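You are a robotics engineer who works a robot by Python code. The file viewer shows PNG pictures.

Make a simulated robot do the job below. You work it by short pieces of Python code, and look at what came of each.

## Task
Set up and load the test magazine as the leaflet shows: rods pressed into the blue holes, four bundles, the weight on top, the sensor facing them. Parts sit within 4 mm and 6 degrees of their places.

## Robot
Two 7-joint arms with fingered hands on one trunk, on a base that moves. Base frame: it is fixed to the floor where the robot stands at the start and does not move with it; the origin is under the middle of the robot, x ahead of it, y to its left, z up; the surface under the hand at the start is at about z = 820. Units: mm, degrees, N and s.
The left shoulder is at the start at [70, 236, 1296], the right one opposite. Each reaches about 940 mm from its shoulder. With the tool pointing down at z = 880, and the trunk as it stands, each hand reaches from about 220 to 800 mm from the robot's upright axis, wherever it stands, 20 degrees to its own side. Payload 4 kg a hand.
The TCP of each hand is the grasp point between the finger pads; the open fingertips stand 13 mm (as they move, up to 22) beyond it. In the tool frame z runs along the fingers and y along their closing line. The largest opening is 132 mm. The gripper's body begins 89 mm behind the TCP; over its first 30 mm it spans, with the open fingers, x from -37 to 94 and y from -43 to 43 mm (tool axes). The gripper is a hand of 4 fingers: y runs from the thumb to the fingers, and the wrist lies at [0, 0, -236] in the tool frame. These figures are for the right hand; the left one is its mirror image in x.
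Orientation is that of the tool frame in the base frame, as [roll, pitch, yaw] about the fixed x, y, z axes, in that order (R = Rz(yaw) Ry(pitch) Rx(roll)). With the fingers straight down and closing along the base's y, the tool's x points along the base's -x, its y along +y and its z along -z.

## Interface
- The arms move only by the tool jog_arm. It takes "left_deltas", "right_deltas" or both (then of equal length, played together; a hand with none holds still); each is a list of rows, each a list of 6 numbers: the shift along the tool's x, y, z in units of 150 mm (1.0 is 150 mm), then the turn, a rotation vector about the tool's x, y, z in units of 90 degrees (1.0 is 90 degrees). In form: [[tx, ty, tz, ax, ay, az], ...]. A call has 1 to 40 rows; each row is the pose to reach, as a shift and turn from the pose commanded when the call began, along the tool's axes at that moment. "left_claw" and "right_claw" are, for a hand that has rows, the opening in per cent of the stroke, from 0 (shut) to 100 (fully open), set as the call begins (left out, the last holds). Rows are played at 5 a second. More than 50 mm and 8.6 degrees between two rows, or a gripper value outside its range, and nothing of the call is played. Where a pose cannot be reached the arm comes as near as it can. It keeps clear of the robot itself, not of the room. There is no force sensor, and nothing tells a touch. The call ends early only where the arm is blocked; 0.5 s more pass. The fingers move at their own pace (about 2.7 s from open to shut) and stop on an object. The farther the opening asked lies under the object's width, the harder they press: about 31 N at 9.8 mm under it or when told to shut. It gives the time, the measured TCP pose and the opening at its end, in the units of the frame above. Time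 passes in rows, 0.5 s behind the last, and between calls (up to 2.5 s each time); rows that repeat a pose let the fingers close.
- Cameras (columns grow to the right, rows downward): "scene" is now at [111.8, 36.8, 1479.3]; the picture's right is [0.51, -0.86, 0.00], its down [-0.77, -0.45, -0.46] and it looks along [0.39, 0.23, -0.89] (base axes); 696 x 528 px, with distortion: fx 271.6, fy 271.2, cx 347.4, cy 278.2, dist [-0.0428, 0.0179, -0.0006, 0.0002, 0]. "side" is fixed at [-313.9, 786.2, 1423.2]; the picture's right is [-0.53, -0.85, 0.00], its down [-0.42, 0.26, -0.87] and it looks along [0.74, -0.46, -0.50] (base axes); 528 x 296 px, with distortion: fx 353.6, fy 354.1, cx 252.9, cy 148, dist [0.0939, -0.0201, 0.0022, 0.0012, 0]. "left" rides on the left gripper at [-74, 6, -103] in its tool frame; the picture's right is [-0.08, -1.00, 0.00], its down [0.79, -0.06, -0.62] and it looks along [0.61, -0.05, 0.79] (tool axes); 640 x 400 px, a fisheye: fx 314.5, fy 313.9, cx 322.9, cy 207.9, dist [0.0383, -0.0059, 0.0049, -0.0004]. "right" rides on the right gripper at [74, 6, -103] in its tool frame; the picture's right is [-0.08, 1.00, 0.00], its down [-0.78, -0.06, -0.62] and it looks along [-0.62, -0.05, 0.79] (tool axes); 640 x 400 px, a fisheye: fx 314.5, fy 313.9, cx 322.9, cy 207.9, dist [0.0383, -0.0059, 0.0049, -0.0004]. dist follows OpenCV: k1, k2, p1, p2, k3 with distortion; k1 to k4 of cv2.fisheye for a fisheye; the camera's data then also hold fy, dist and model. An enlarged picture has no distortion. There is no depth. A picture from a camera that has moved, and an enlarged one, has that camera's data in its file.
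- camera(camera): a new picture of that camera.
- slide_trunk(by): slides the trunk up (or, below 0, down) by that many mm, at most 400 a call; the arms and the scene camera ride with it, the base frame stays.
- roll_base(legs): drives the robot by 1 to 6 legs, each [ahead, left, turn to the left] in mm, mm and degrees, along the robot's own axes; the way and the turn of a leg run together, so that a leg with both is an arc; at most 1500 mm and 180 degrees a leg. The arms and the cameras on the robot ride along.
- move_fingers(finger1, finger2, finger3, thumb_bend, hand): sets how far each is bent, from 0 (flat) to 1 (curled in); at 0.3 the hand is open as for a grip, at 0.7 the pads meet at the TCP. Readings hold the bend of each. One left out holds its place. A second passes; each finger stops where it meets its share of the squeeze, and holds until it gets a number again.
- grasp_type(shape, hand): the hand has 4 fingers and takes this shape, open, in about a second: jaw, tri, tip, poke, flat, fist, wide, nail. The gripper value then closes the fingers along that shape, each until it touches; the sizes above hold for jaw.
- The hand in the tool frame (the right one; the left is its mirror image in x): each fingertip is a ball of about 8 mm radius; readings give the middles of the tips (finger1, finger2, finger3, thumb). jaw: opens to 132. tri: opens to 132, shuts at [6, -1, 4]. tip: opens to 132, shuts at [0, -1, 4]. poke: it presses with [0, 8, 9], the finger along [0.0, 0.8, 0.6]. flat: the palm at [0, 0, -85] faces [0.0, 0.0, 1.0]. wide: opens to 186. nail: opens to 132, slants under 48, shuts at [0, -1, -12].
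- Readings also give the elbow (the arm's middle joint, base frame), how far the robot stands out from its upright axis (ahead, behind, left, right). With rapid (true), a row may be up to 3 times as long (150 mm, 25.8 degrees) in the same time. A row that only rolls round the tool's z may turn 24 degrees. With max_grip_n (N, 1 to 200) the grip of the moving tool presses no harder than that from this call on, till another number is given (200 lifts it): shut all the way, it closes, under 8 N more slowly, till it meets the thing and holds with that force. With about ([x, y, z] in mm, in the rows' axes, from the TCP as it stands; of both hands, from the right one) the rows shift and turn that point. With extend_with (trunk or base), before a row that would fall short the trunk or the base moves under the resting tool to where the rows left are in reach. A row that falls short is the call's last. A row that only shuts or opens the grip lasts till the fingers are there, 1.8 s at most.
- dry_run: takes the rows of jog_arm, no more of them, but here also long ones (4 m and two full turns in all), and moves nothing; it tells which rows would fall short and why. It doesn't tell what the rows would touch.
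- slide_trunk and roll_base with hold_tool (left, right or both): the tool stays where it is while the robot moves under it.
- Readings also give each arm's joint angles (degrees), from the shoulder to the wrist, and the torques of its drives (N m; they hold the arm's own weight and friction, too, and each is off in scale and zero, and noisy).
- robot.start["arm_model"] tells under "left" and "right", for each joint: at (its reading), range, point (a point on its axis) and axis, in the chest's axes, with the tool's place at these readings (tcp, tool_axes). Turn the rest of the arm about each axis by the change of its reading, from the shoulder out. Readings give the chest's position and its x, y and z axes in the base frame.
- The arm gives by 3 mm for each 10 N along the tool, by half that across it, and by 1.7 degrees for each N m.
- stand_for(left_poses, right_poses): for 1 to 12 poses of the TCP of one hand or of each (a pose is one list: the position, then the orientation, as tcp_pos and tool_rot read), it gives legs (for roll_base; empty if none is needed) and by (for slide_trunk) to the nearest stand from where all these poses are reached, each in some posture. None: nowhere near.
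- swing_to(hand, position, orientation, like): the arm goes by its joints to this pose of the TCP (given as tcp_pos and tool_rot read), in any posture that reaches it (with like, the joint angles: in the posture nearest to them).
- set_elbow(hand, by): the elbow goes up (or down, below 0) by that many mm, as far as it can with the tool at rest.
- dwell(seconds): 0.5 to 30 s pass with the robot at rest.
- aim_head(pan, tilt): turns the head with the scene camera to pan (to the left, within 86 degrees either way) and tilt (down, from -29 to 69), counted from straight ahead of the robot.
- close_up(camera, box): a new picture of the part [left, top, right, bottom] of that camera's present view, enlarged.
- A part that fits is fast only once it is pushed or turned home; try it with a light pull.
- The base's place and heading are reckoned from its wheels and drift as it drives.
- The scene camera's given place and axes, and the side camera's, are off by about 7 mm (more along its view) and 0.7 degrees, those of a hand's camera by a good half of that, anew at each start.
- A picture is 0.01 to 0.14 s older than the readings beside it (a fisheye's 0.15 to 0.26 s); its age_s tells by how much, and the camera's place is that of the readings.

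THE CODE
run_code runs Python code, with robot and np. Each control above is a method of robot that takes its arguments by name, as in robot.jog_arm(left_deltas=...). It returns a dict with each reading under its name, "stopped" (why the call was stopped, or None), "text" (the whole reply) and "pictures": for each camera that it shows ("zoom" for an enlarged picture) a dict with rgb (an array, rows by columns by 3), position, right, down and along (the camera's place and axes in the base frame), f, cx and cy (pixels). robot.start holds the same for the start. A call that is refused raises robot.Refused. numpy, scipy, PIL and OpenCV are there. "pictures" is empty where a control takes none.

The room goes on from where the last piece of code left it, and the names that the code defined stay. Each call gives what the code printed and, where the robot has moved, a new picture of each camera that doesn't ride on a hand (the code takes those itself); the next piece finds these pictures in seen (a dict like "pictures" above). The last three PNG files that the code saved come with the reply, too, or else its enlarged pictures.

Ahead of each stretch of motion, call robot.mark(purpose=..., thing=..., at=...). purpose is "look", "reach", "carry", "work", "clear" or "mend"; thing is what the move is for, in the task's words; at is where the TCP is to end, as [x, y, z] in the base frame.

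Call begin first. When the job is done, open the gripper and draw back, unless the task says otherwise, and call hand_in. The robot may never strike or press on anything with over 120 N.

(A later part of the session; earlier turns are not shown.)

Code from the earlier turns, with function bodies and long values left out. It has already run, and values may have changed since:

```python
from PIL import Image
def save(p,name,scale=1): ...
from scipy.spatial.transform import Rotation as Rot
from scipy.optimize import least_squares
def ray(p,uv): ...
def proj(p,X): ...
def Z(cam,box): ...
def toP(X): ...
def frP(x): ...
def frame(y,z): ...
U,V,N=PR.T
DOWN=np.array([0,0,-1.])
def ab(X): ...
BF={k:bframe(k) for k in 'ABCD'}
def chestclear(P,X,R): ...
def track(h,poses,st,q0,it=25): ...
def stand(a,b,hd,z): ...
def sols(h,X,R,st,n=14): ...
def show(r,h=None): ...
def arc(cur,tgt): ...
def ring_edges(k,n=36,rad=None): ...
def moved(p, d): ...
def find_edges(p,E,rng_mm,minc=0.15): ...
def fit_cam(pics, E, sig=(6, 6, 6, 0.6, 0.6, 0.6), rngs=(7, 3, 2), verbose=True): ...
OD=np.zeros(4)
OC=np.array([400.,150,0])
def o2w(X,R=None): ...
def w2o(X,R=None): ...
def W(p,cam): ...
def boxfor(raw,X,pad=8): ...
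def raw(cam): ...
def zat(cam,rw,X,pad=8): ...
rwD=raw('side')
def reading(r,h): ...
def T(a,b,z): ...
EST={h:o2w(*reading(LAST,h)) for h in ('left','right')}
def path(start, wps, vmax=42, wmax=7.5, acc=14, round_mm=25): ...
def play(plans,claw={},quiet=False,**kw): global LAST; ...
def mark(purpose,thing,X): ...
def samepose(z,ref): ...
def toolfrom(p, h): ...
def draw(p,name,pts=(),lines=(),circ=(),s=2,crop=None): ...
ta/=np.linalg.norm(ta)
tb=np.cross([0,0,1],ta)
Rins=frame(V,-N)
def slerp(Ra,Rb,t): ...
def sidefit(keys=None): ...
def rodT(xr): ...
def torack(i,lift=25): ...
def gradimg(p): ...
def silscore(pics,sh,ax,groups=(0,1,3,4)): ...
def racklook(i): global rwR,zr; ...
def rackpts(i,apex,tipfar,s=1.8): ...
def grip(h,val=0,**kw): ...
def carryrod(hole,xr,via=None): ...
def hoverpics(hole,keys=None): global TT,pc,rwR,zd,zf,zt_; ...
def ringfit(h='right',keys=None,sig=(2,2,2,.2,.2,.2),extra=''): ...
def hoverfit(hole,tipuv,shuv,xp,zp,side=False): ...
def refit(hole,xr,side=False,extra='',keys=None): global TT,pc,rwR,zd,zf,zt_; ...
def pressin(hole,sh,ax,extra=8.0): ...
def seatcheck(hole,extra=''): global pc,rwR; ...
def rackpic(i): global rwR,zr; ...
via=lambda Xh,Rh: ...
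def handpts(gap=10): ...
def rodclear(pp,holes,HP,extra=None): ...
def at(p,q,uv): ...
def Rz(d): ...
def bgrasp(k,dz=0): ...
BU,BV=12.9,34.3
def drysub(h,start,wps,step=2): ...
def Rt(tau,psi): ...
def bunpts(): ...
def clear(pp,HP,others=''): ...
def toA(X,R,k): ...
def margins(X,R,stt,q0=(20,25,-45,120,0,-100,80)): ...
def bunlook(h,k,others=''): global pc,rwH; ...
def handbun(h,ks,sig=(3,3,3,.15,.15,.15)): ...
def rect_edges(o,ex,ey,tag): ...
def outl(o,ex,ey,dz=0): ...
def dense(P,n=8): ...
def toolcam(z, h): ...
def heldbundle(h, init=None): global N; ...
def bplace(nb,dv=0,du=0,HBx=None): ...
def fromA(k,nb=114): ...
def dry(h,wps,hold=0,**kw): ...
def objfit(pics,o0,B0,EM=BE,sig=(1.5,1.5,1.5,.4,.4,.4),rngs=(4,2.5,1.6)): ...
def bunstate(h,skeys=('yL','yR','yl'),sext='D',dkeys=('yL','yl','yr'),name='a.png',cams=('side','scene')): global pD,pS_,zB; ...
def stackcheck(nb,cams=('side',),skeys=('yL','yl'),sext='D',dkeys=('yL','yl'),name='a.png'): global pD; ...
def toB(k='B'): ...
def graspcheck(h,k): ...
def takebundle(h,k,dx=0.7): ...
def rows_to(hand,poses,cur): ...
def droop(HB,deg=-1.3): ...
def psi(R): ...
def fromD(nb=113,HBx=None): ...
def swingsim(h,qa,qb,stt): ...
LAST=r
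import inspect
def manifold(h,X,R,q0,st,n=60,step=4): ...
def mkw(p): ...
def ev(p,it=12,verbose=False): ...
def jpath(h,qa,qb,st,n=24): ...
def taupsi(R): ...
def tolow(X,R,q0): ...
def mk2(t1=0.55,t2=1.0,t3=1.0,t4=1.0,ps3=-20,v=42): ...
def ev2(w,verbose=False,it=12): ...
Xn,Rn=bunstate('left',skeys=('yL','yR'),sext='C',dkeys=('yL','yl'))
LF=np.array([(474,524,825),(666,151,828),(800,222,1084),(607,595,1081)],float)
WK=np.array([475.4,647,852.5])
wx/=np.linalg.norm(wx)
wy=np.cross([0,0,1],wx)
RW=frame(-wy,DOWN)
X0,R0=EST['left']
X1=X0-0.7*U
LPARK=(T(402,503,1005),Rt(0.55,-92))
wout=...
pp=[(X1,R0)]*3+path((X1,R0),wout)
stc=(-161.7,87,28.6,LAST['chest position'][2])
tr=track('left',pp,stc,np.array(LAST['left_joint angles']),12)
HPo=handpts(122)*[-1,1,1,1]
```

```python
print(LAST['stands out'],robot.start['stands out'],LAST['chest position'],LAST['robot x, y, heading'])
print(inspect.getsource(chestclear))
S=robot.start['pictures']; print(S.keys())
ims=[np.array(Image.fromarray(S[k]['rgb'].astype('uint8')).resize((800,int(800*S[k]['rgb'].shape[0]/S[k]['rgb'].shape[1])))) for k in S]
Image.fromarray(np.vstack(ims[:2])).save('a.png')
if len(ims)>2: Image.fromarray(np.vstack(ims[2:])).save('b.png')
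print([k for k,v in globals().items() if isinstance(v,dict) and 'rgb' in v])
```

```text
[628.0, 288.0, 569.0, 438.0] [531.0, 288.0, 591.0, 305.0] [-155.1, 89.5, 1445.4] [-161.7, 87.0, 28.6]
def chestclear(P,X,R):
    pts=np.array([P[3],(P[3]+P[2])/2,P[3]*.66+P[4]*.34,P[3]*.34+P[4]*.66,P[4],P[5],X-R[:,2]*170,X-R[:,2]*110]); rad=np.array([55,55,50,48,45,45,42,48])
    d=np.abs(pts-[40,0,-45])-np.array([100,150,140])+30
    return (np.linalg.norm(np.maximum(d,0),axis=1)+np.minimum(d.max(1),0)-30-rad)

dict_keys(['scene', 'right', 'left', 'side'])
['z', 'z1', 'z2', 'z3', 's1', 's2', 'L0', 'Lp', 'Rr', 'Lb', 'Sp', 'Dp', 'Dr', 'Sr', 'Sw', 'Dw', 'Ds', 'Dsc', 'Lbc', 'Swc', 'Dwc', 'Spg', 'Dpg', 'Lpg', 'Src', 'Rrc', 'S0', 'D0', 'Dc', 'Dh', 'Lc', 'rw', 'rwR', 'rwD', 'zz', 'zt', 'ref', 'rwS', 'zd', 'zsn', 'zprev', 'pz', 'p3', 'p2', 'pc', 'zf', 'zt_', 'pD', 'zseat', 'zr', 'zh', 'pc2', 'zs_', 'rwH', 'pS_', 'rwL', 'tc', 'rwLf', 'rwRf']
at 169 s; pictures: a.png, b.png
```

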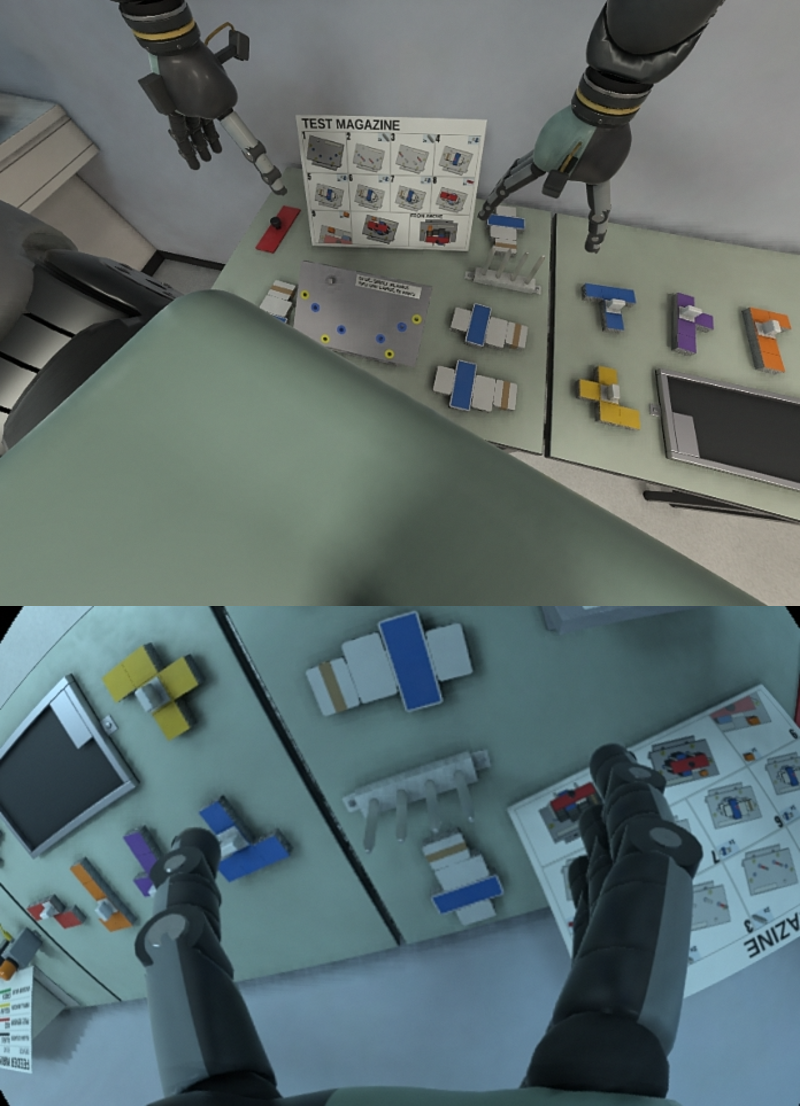

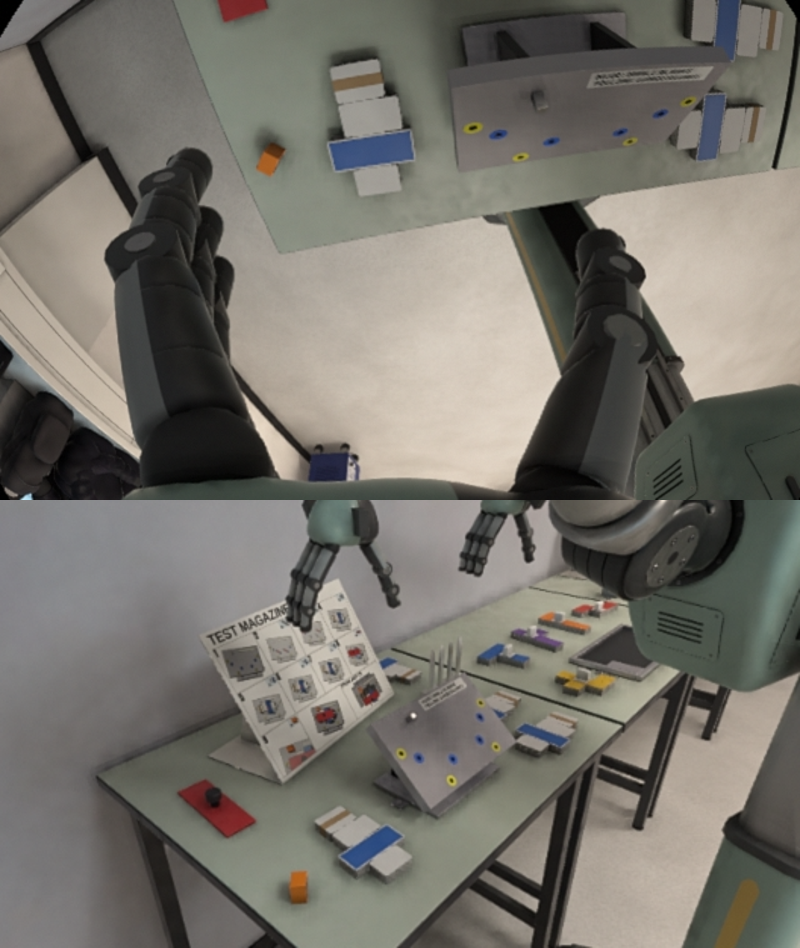

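```python
ps=S['side']; s_=528/800
for uv in [(725,328),(690,445),(775,195)]:
    d=ray(ps,np.array(uv)*s_); d=np.ravel(d[-1] if isinstance(d,tuple) else d)
    print(uv,[np.round(ps['position']+d*(y-ps['position'][1])/d[1]) for y in (90,60,0,-60)])
pl=S['left']; s_=640/800
for uv in [(505,212),(565,360),(575,203),(682,362),(690,395)]:
    d=ray(pl,np.array(uv)*s_); d=np.ravel(d[-1] if isinstance(d,tuple) else d)
    print(uv,[np.round(pl['position']+d*(x-pl['position'][0])/d[0]) for x in (0,-60,-120)])
```

```text
(725, 328) [array([-66.,  90., 932.]), array([-56.,  60., 911.]), array([-34.,   0., 869.]), array([-13., -60., 826.])]
(690, 445) [array([-78.,  90., 713.]), array([-68.,  60., 683.]), array([-48.,  -0., 621.]), array([-27., -60., 560.])]
(775, 195) [array([ -62.,   90., 1130.]), array([ -51.,   60., 1117.]), array([ -29.,    0., 1092.]), array([  -8.,  -60., 1067.])]
(505, 212) [array([  0., 199., 571.]), array([-60., 162., 467.]), array([-120.,  125.,  363.])]
(565, 360) [array([  0., 191., 966.]), array([-60., 153., 920.]), array([-120.,  115.,  874.])]
(575, 203) [array([  0.,  -1., 495.]), array([-60., -67., 380.]), array([-120., -133.,  265.])]
(682, 362) [array([  0., -23., 980.]), array([-60., -93., 936.]), array([-120., -162.,  892.])]
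(690, 395) [array([   0.,   -4., 1043.]), array([ -60.,  -71., 1008.]), array([-120., -138.,  973.])]
at 169 s; pictures: none, as the robot has not moved
```

```python
st2=stand(105,120,12,1445); cur=np.array(LAST['robot x, y, heading']); leg=arc(cur,st2); print(leg)
dlt=np.r_[np.array(st2[:2])-cur[:2],0]
mark('reach','bundle',EST['right'][0]+dlt)
r=robot.roll_base(legs=[leg]); LAST=r; show(r)
for h in EST: 
    X,R=o2w(*reading(r,h)); print(h,X-(EST[h][0]+dlt)); EST[h]=(EST[h][0]+dlt,EST[h][1])
save(raw('left'),'a.png',1.5); save(raw('right'),'b.png',1.5)
```

```text
[227.94598382438227, -58.19850474431289, 0.0]
stopped: None clock 171.5
left [475.1, 657.4, 1002.5] [-179.7, -22.4, 14.5] gap 122.0 q [58.1, 51.8, -72.3, 97.8, -61.8, -29.3, 18.6]
right [676.7, 66.3, 1001.7] [176.9, 18.0, -173.8] gap 122.1 q [3.9, -8.9, 29.0, 116.0, -27.3, -98.5, -72.1]
base [73.2, 146.8, 28.2] chest [77.3, 148.6, 1446.2]
left [10.78 -1.06 -2.5 ]
right [ 5.14 -3.95  1.7 ]
at 171 s; pictures: scene, side, a.png, b.png
```

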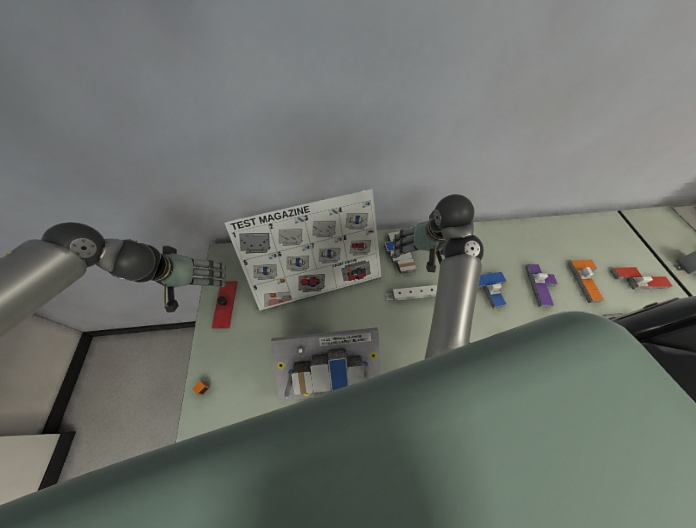

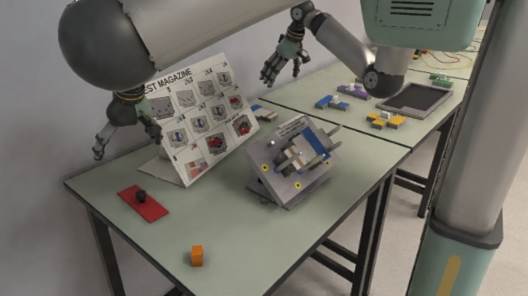

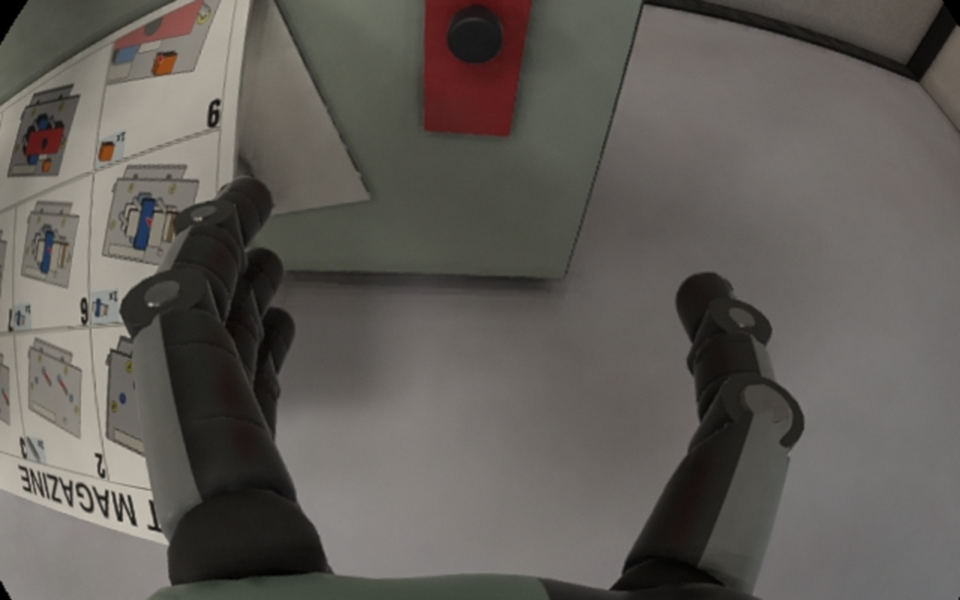

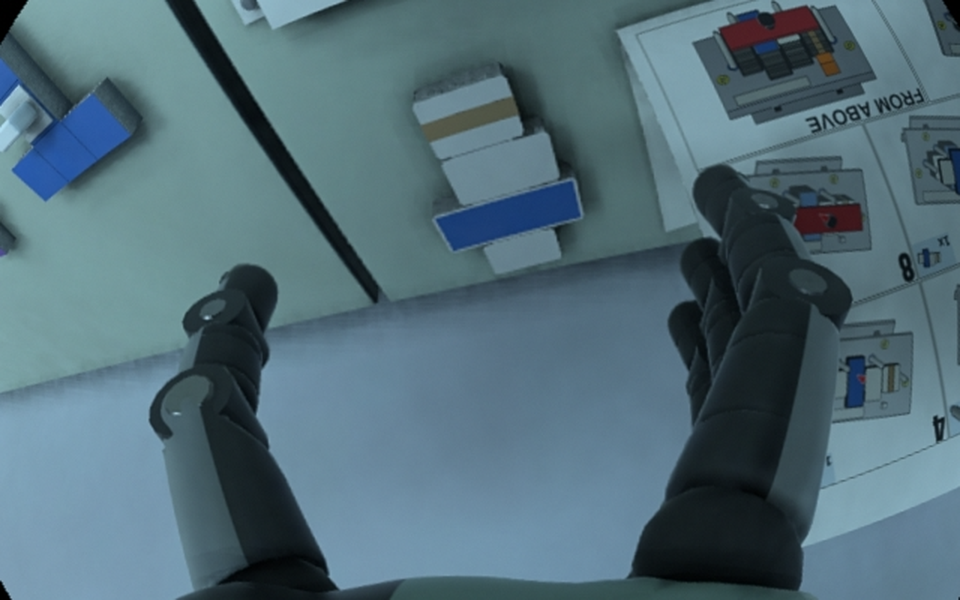

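```python
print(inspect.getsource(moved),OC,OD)
EBs=rect_edges(frP([BU+1,BV-1,54]),U,V,'P')
rwS=raw('scene'); gs=[ring_edges('yL'),ring_edges('yR'),EBs]
zs=[W(zat('scene',rwS,[e[0] for e in g],14),'scene') for g in gs]
d=fit_cam(zs,sum(gs,[]),sig=(8,8,2,.1,.1,.5),rngs=(9,4,2))
TR=bunlook('right','C')
zl=Z('left',[0,0,160,200]); save(zl,'a.png',1.4)
zr_=Z('right',[440,0,640,200]); save(zr_,'b.png',1.4)
zw=Z('left',[260,0,380,110]); save(zw,'c.png',1.2)
```

```text
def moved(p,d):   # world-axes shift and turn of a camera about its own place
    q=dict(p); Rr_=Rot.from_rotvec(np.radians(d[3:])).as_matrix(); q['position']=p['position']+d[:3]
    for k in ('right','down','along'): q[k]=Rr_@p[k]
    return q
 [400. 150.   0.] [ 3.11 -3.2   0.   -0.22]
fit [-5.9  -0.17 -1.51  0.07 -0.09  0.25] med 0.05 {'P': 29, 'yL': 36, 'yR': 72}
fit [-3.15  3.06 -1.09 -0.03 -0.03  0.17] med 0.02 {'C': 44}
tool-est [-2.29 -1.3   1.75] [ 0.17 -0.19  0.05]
at 171 s; pictures: a.png, b.png, c.png
```

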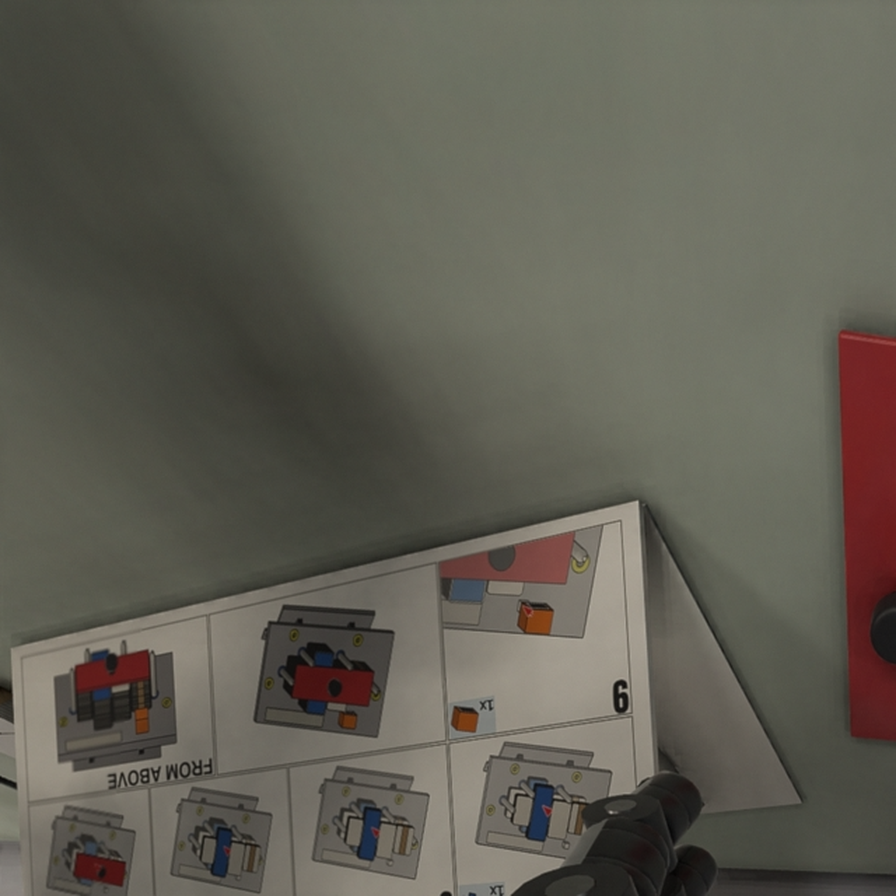

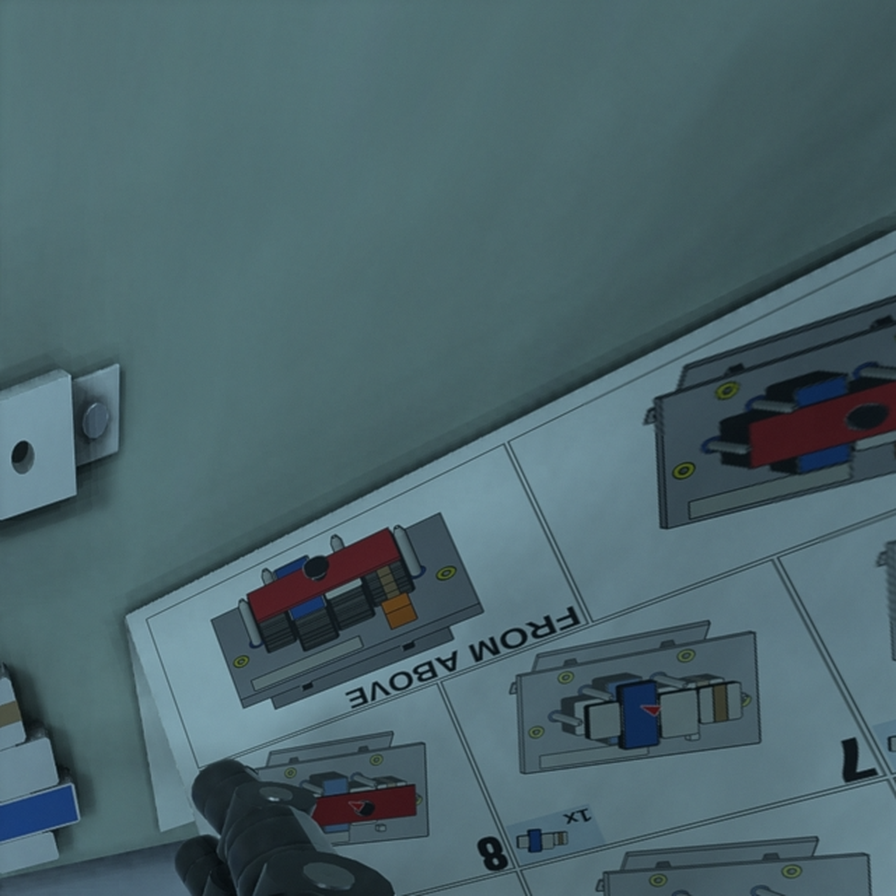

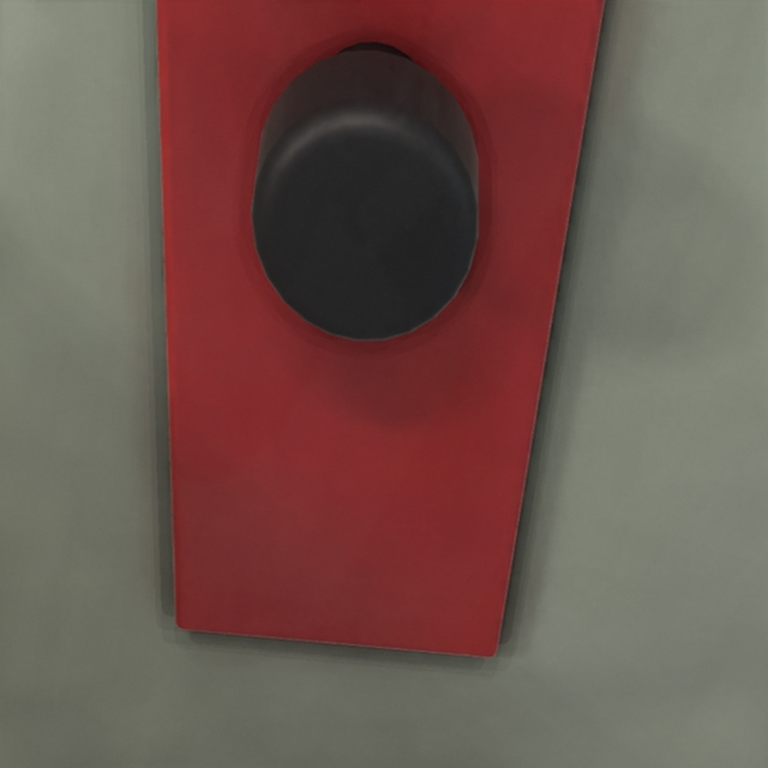

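```python
OD[:]=OD+np.array([-3.9,1.6,0,0.23])
rwS=raw('scene'); zs=[W(zat('scene',rwS,[e[0] for e in g],14),'scene') for g in gs]
dS=fit_cam(zs,sum(gs,[]),sig=(2,2,2,.1,.1,.1),rngs=(5,3,2))
WC=np.array([(549.6,693.1,823),(562.8,639.3,823),(400.9,600.9,823),(387.2,654.2,823)])
box=np.vstack([WC,WK])
pD=sidefit(['yL','yl']); zWd=samepose(zat('side',rwD,box,4),pD)
zWs=samepose(zat('scene',rwS,box,6),moved(zs[0],dS))
rwl=raw('left'); zWl=W(Z('left',[230,0,410,110]),'left')
t=np.linspace(0,2*np.pi,40); circ=lambda c,r_:c+r_*np.c_[np.cos(t),np.sin(t),0*t]
for p,n in zip((zWd,zWs,zWl),'abc'): draw(p,n+'.png',lines=[dense(np.vstack([WC,WC[:1]])),circ(WK,14),circ(WK-[0,0,14],14)],s=900/max(p['rgb'].shape[:2]))
```

```text
fit [-1.59 -0.88 -1.47  0.06 -0.07  0.02] med 0.04 {'P': 29, 'yL': 36, 'yR': 72}
fit [ 0.4  -0.18  0.01  0.03 -0.02 -0.  ] med 0.03 {'yL': 36, 'yl': 36}
at 171 s; pictures: a.png, b.png, c.png
```

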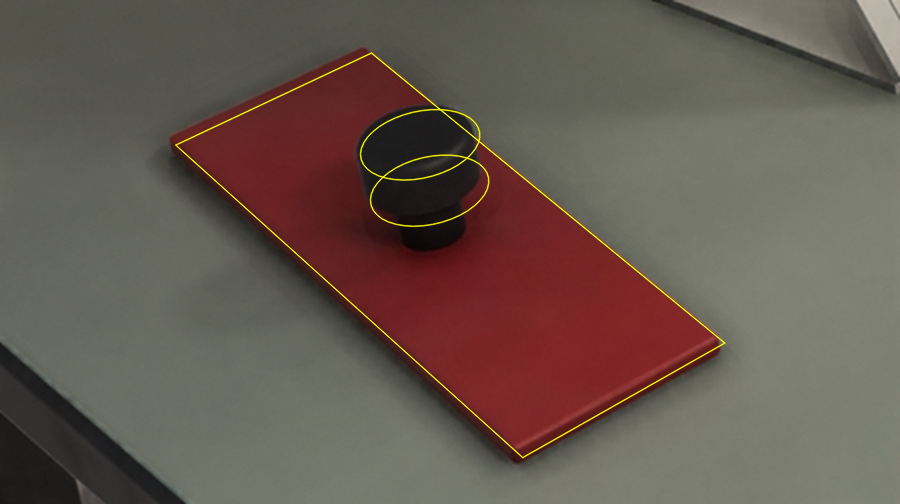

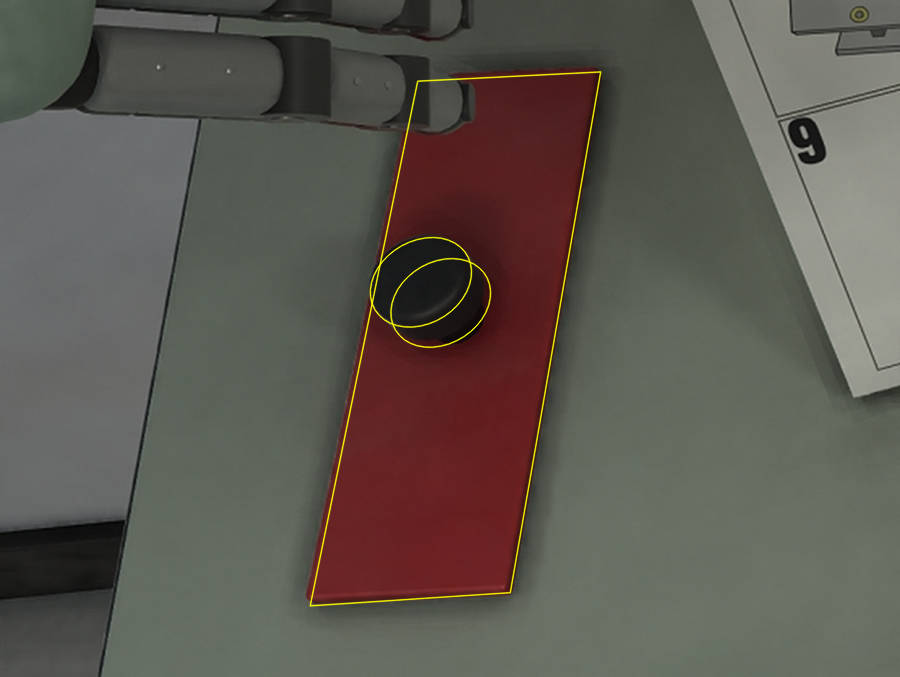

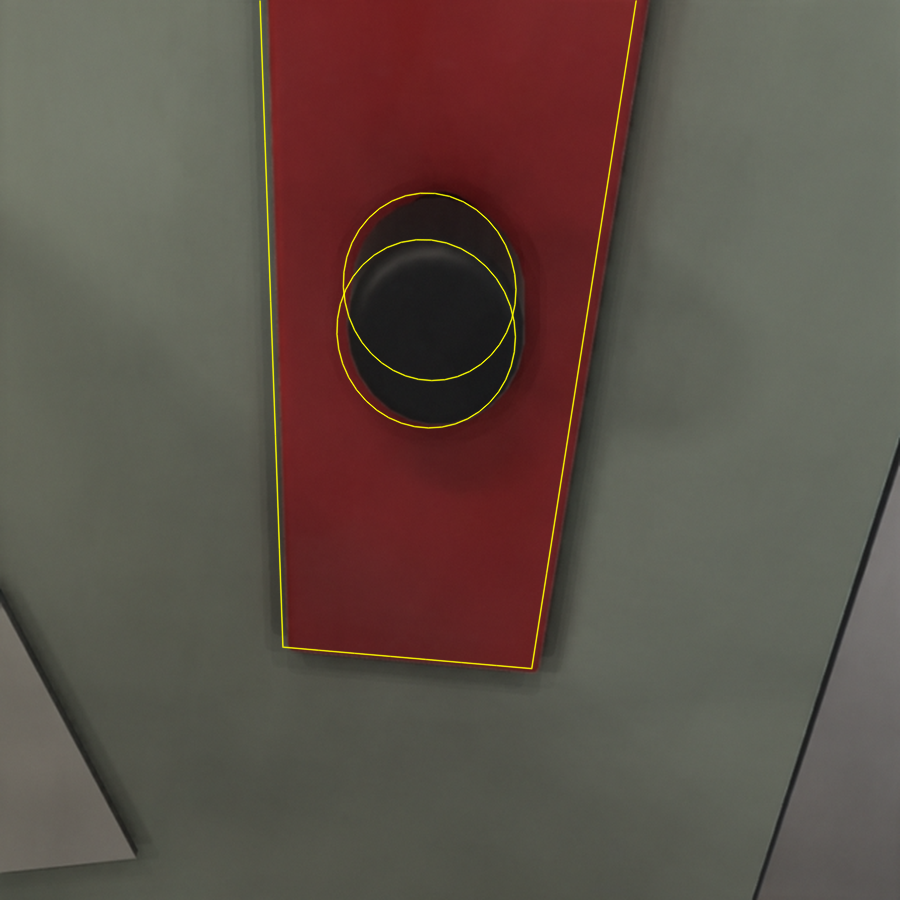

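```python
WD=dict(L=83.,Wd=28.,H=4.,k0=22.,k1=34.,kr=14.)
def wedges(c,D=None,knob=True):   # c: camera place in the weight's frame (origin: middle of its underside)
    D=D or WD; E=[]; L,Wd,H=D['L'],D['Wd'],D['H']
    for s in (1,-1):
        z=0.3 if c[1]*s>Wd else H-0.3
        for t in np.linspace(-78,78,22): E.append((np.array([t,s*Wd,z]),np.array([0,s,0.]),'red'))
        z=0.3 if c[0]*s>L else H-0.3
        for t in np.linspace(-23,23,10): E.append((np.array([s*L,t,z]),np.array([s,0,0.]),'red'))
    if knob:
        for a in np.linspace(0,2*np.pi,28,endpoint=False):
            n=np.array([np.cos(a),np.sin(a),0]); v=c-[0,0,28]; cs=(n@v-D['kr'])/np.linalg.norm(v[:2])
            if abs(cs)<0.25: continue
            E.append((n*D['kr']+[0,0,D['k0']+0.6 if cs>0 else D['k1']-0.6],-n,'red'))
    return E
def genfit(pics,o0,B0,fn,sig=(2,2,2,.5,.5,.5),rngs=(4,2.5,1.6),minc=0.15,s0=0.35):
    d=np.zeros(6); sig=np.array(sig,float)
    def ps(d): return o0+B0@d[:3],B0@Rot.from_rotvec(np.radians(d[3:])).as_matrix()
    for rg in rngs:
        o,B=ps(d); M=[]
        for p in pics:
            EM=fn(B.T@(p['position']-o))
            m=find_edges(p,[(o+B@e[0],B@e[1],e[2],i) for i,e in enumerate(EM)],rg,minc=minc)
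            if not m: M.append(None); continue
            ii=[x[3] for x in m]; Xl=np.array([EM[i][0] for i in ii]); Tl=np.array([EM[i][3] if len(EM[i])>3 else np.cross([0,0,1],EM[i][1]) for i in ii]); uv=np.array([x[2] for x in m])
            t=proj(p,o+(Xl+0.5*Tl)@B.T)-proj(p,o+Xl@B.T); t/=np.linalg.norm(t,axis=1)[:,None]
            M.append((p,Xl,uv,np.c_[-t[:,1],t[:,0]],np.linalg.norm(o-p['position'])/p['f']))
        def res(d):
            o,B=ps(d); return [((proj(m[0],o+m[1]@B.T)-m[2])*m[3]).sum(1)*m[4] if m else np.zeros(0) for m in M]
        d=least_squares(lambda d:np.r_[np.concatenate(res(d))/s0,d/sig],d,loss='cauchy',f_scale=1.5).x
    print('genfit',d,[(int((abs(e)<0.3).sum()),len(e),round(float(np.median(abs(e))),2) if len(e) else None) for e in res(d)]); return ps(d)
def wlines(o,B,D=None):
    D=D or WD; c=np.array([(1,1),(1,-1),(-1,-1),(-1,1),(1,1)])*[D['L'],D['Wd']]; t=np.linspace(0,2*np.pi,40)
    return [dense(o+np.c_[c,np.full(5,z)]@B.T) for z in (0,D['H'])]+[o+np.c_[D['kr']*np.cos(t),D['kr']*np.sin(t),0*t+z]@B.T for z in (D['k0'],D['k1'])]
Wo0=np.array([475.3,647,819.5]); WB0=np.c_[wx,wy,[0,0,1]]
for p in (zWd,zWs,zWl): genfit([p],Wo0,WB0,wedges,sig=(4,4,.05,.05,.05,2))
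Wo,WB=genfit([zWd,zWs],Wo0,WB0,wedges,sig=(4,4,2,.05,.05,2)); print(Wo)
for p,n in zip((zWd,zWs,zWl),'abc'):
    o_,B_=genfit([p],Wo0,WB0,wedges,sig=(4,4,.05,.05,.05,2)); draw(p,n+'.png',lines=wlines(o_,B_),s=1100/max(p['rgb'].shape[:2]))
```

```text
genfit [ 1.42  0.16 -0.    0.02 -0.03 -0.07] [(56, 62, 0.18)]
genfit [ 1.17  1.03 -0.   -0.02 -1.09 -0.56] [(66, 73, 0.18)]
genfit [-0.36  1.4  -0.01 -0.01 -1.07 -0.06] [(62, 65, 0.13)]
genfit [ 0.33  0.61  0.88  0.01 -0.05 -0.07] [(55, 63, 0.22), (50, 70, 0.23)]
[475.48 647.67 820.38]
genfit [ 1.42  0.16 -0.    0.02 -0.03 -0.07] [(56, 62, 0.18)]
genfit [ 1.17  1.03 -0.   -0.02 -1.09 -0.56] [(66, 73, 0.18)]
genfit [-0.36  1.4  -0.01 -0.01 -1.07 -0.06] [(62, 65, 0.13)]
at 171 s; pictures: a.png, b.png, c.png
```

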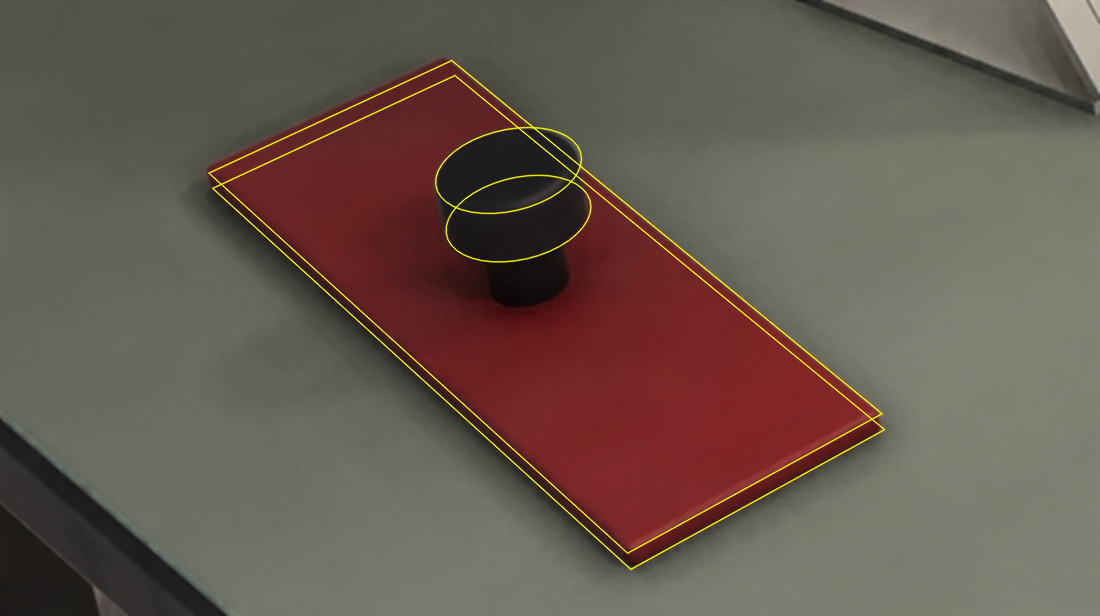

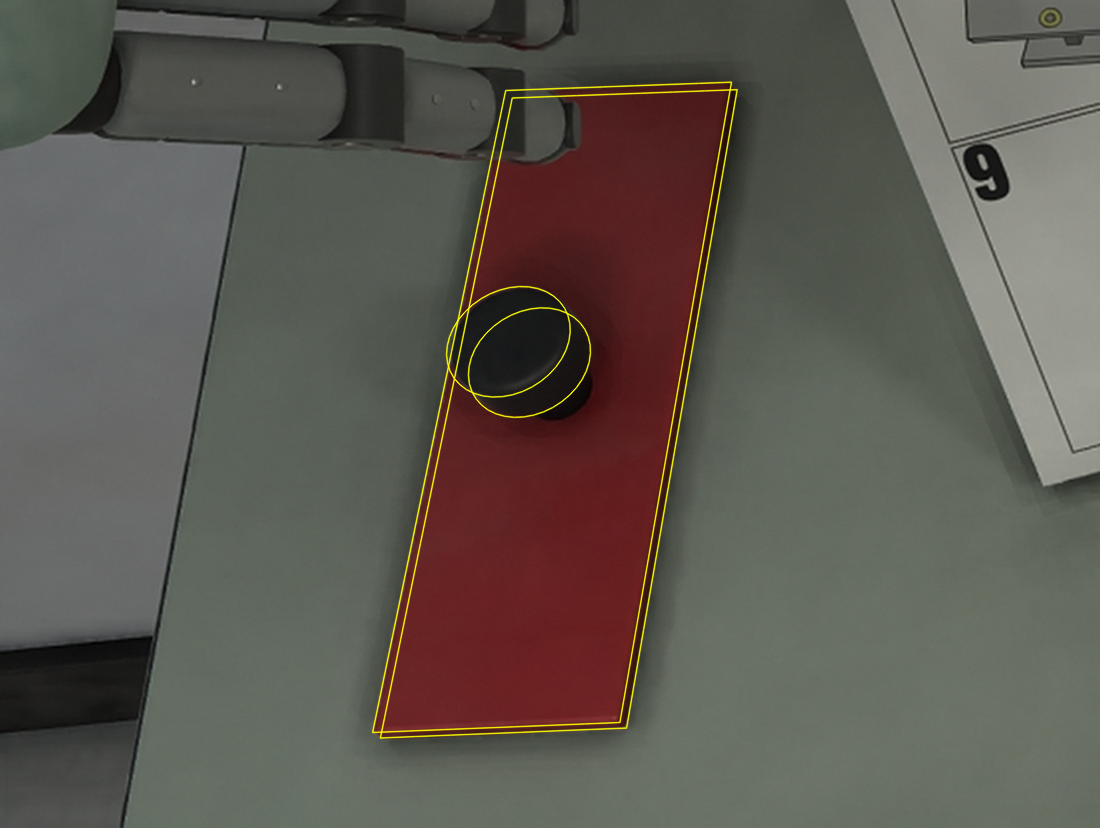

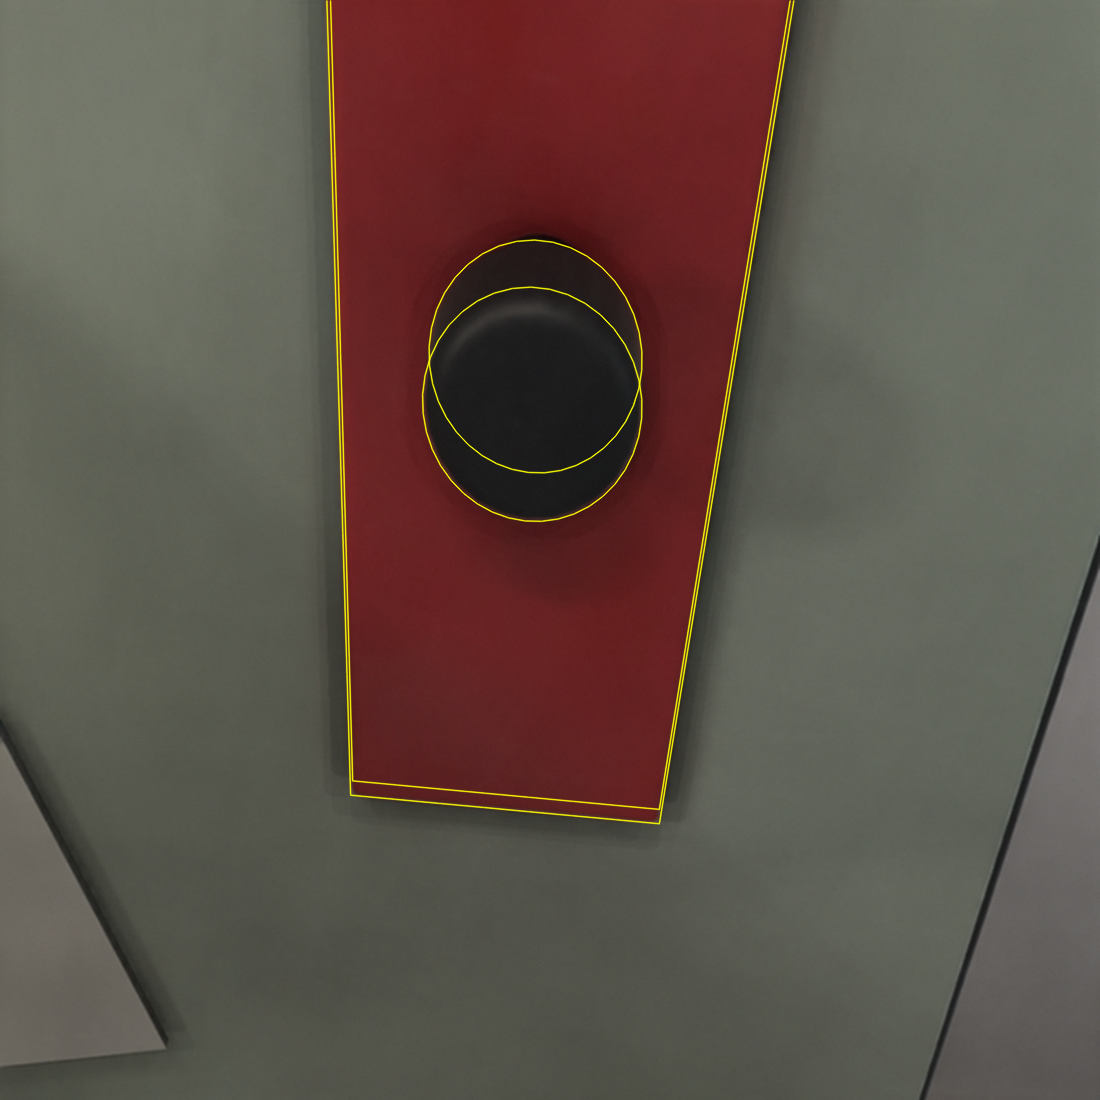

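```python
def dimfit(pics,poses,keys=('L','Wd','H','k0','k1','kr')):
    M=[]
    for p,(o,B) in zip(pics,poses):
        c=B.T@(p['position']-o); EM=wedges(c); m=find_edges(p,[(o+B@e[0],B@e[1],e[2],i) for i,e in enumerate(EM)],2.5)
        ii=[x[3] for x in m]; Xl=np.array([EM[i][0] for i in ii]); Tl=np.cross([0,0,1],[EM[i][1] for i in ii]); uv=np.array([x[2] for x in m])
        t=proj(p,o+(Xl+0.5*Tl)@B.T)-proj(p,o+Xl@B.T); t/=np.linalg.norm(t,axis=1)[:,None]; M.append((p,o,B,c,ii,uv,np.c_[-t[:,1],t[:,0]],np.linalg.norm(c)/p['f']))
    def res(x):
        D=dict(WD); D.update({k:WD[k]+x[i] for i,k in enumerate(keys)}); out=[x[:len(keys)]/2]
        for j,(p,o,B,c,ii,uv,nn,s) in enumerate(M):
            e=x[len(keys)+4*j:][:4]; E0=wedges(c); E1=[]
            for (X,n,_) in E0:
                X=X.copy()
                if X[2]>10: X[:2]*=D['kr']/WD['kr']; X[2]+=(D['k1']-WD['k1']) if X[2]>28 else (D['k0']-WD['k0'])
                else:
                    X[:2]+=n[:2]*[D['L']-WD['L'],D['Wd']-WD['Wd']]; X[2]+=(D['H']-WD['H']) if X[2]>1 else 0
                E1.append(X)
            Xl=np.array(E1)[ii]@Rot.from_euler('z',e[3],degrees=True).as_matrix().T+e[:3]
            out+=[((proj(p,o+Xl@B.T)-uv)*nn).sum(1)*s/0.2,e/[2,2,1,.3]]
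        return np.concatenate(out)
    x=least_squares(res,np.zeros(len(keys)+4*len(M)),loss='soft_l1').x; print({k:round(WD[k]+x[i],2) for i,k in enumerate(keys)},x[len(keys):]); return {k:WD[k]+x[i] for i,k in enumerate(keys)}
pcs=(zWd,zWs,zWl); Dn=dimfit(pcs,[(Wo0+wx*0.8+wy*0.7,WB0)]*3); WD.update(Dn)
Wo,WB=genfit([zWd,zWs],Wo0,WB0,wedges,sig=(4,4,.3,.05,.05,2)); print(Wo); WB=np.c_[wx,wy,[0,0,1]]
ol,Bl=genfit([zWl],Wo,WB,wedges,sig=(4,4,1,.1,.1,.3),rngs=(3,2))
Xl_,Rl_=toolfrom(W(rwl,'left'),'left'); Xr_,Rr2=o2w(*reading(LAST,'left')); print(Xl_-(ol-Wo)-Xr_)
EST['left']=(Xl_-(ol-Wo),slerp(Rl_,Rr2,0.5)); EST['right']=TR
RW=frame(-wy,DOWN); wgrasp=lambda dz=0:(Wo+[0,0,(WD['k0']+WD['k1'])/2+4+dz],RW)
wl=[wgrasp(75),wgrasp(35)+(20,),wgrasp(16)+(12,)]
wr=[(bgrasp('C',95)[0]-25*ta-6*tb,slerp(EST['right'][1],bgrasp('C')[1],0.8)),bgrasp('C',36)+(22,),bgrasp('C',8)+(10,)]
print(dry('left',wl),dry('right',wr))
stc=tuple(LAST['robot x, y, heading'])+(LAST['chest position'][2],)
def leafdist(P,rad):
    e1=LF[1]-LF[0]; e2=LF[3]-LF[0]; e2=e2-e1*(e1@e2)/(e1@e1); s=np.clip((P-LF[0])@e1/(e1@e1),0,1); t=np.clip((P-LF[0])@e2/(e2@e2),0,1)
    return (np.linalg.norm(P-LF[0]-np.outer(s,e1)-np.outer(t,e2),axis=1)-rad).min()
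for h,w,HP in (('left',wl,handpts(122)*[-1,1,1,1]),('right',wr,handpts(122))):
    pp=path(EST[h],w); tr=track(h,pp,stc,np.array(LAST[h+'_joint angles']),12)
    for (X,R),t in zip(pp,tr): print(h,np.round(ab(X)),round(X[2]),np.round(t[0]),round(t[1],1),round(t[2]),round(leafdist(X+HP[:,:3]@R.T,HP[:,3])))
```

```text
{'L': np.float64(83.73), 'Wd': np.float64(27.7), 'H': np.float64(4.39), 'k0': np.float64(20.35), 'k1': np.float64(34.07), 'kr': np.float64(13.6)} [ 0.19  0.07  0.95 -0.07  0.68  0.58 -0.75 -0.1  -1.89  0.69  1.14 -0.08]
genfit [ 0.96  0.61  0.76  0.01 -0.01 -0.09] [(59, 76, 0.11), (64, 76, 0.07)]
[476.09 647.82 820.26]
genfit [-2.24  0.78  0.6  -0.04  0.01 -0.07] [(62, 65, 0.03)]
[-0.61  0.12 -1.25]
9 every row is in reach
11 every row is in reach
True True
left [641. 492.] 994 [ 61.  50. -77.  94. -62. -27.  19.] 0.0 22 41
left [641. 491.] 980 [ 65.  47. -82.  89. -63. -23.  20.] 0.0 21 33
left [641. 488.] 960 [ 69.  41. -89.  80. -65. -17.  20.] 0.0 19 23
left [641. 486.] 940 [ 72.  35. -96.  71. -66. -10.  20.] 0.0 18 15
left [641. 485.] 922 [  74.   30. -102.   64.  -65.   -4.   20.] 0.0 19 11
left [641. 485.] 904 [  74.   28. -106.   61.  -62.   -1.   20.] 0.0 22 13
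left [641. 485.] 887 [  73.   26. -109.   58.  -60.    0.   20.] 0.0 24 17
left [641. 485.] 876 [  72.   25. -110.   56.  -58.    1.   19.] 0.0 26 17
left [641. 485.] 867 [  71.   24. -110.   55.  -57.    2.   19.] 0.0 27 18
right [ 679. -132.] 992 [  5.  -5.  24. 111. -20. -98. -75.] 0.0 17 59
right [ 701. -133.] 979 [  8.  -2.  22. 104. -16. -98. -79.] 0.0 17 37
right [ 733. -134.] 959 [ 15.   2.  21.  92. -15. -97. -82.] 0.0 18 13
right [ 764. -135.] 940 [ 22.   5.  19.  79. -15. -96. -83.] 0.0 19 10
right [ 782. -135.] 924 [ 26.   7.  17.  69. -15. -93. -84.] 0.0 22 13
right [ 791. -134.] 905 [ 29.   8.  15.  62. -15. -90. -83.] 0.0 25 21
right [ 799. -132.] 886 [ 32.  10.  13.  53. -15. -86. -83.] 0.0 29 30
right [ 805. -130.] 871 [ 35.  11.  11.  46. -15. -82. -83.] 0.0 33 39
right [ 806. -130.] 861 [ 36.  11.  10.  43. -15. -80. -83.] 0.0 34 44
right [ 806. -130.] 852 [ 37.  11.  10.  40. -15. -78. -83.] 0.0 34 48
right [ 806. -130.] 843 [ 38.  12.   9.  37. -15. -76. -83.] 0.0 35 51
at 171 s; pictures: scene, side
```

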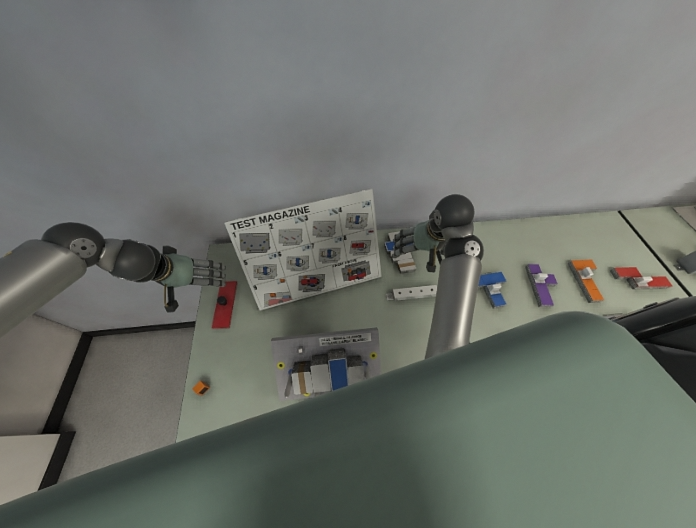

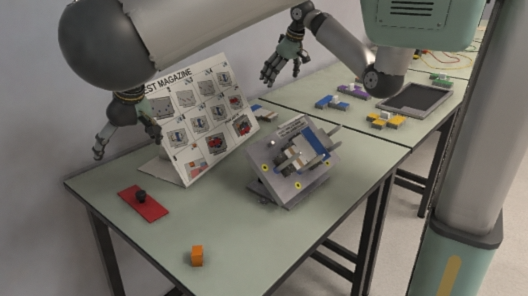

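```python
wr=[(bgrasp('C',95)[0]-25*ta-22*tb,slerp(EST['right'][1],bgrasp('C')[1],0.8)),(bgrasp('C',36)[0]-2*tb,bgrasp('C')[1],22),bgrasp('C',8)+(10,)]
wl=[(wgrasp(75)[0]+5*tb,RW),wgrasp(35)+(18,),wgrasp(14)+(10,)]
pr=path(EST['right'],wr); pl=path(EST['left'],wl); HP=handpts(122)
print(min(leafdist(X+HP[:,:3]@R.T,HP[:,3]) for X,R in pr),len(pr),len(pl))
if dry('left',wl) and dry('right',wr):
    mark('reach','bundle',bgrasp('C')[0])
    r=play({'left':pl,'right':pr+pr[-1:]},{'left':40})
    TT=graspcheck('right','C')
def wlook(h,o0,B0,sig=(4,4,3,.6,.6,.6)):
    rw=raw(h); tc=toolcam(rw,h); ol=np.vstack(wlines(o0,B0)); zs=[toolcam(Z(h,boxfor(tc,ol[(ol-tc['position'])@tc['along']>20],6)),h)]
    zs.append(toolcam(Z(h,boxfor(tc,np.vstack(wlines(o0,B0)[2:]),12)),h))
    o,B=genfit(zs,o0,B0,wedges,sig=sig,rngs=(5,2.5,1.6))
    draw(tc,'b.png',lines=wlines(o,B),circ=[(np.array(f),8) for f in LAST[h+'_fingertips']],s=1.8)
    print('weight in tool',o,'knob mid',o+B[:,2]*27.2,'turn',np.degrees(Rot.from_matrix(B@WT.T).as_rotvec())); return o,B
WT=RW.T@WB; print(WT)
X,R=EST['left']; HW=wlook('left',R.T@(Wo-X),R.T@WB)
```

```text
21.73180657571033 11 9
9 every row is in reach
11 every row is in reach
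left rows 12 stopped None meas-est(tool) [-0.8   1.55 -1.22] [-0.1  -0.1  -0.11] gap 53.2 q [ 59.  27. -80.  52. -69. -18.   5.] chest z 1444.8
right rows 12 stopped None meas-est(tool) [ 0.67  1.75 -2.94] [-0.2  0.  -0.1] gap 122.1 q [ 36.  12.  10.  42. -21. -78. -77.] chest z 1444.8
fit [ 1.08 -2.94  0.04 -0.03 -0.05  0.07] med 0.01 {'C': 44}
tool-est [ 1.44 -0.94 -2.02] [-0.17 -0.05 -0.01]
bundle in tool [-1.43  0.92  8.02] [-0.17 -0.05 -0.01]
[[ 1. -0.  0.]
 [ 0. -1.  0.]
 [ 0.  0. -1.]]
genfit [ 0.17  2.89 -1.19 -0.08  0.02 -0.13] [(73, 75, 0.04), (20, 22, 0.08)]
weight in tool [ 0.17 -2.89 46.4 ] knob mid [ 0.18 -2.93 19.2 ] turn [-0.08 -0.02  0.13]
at 175 s; pictures: scene, side, a.png, b.png
```

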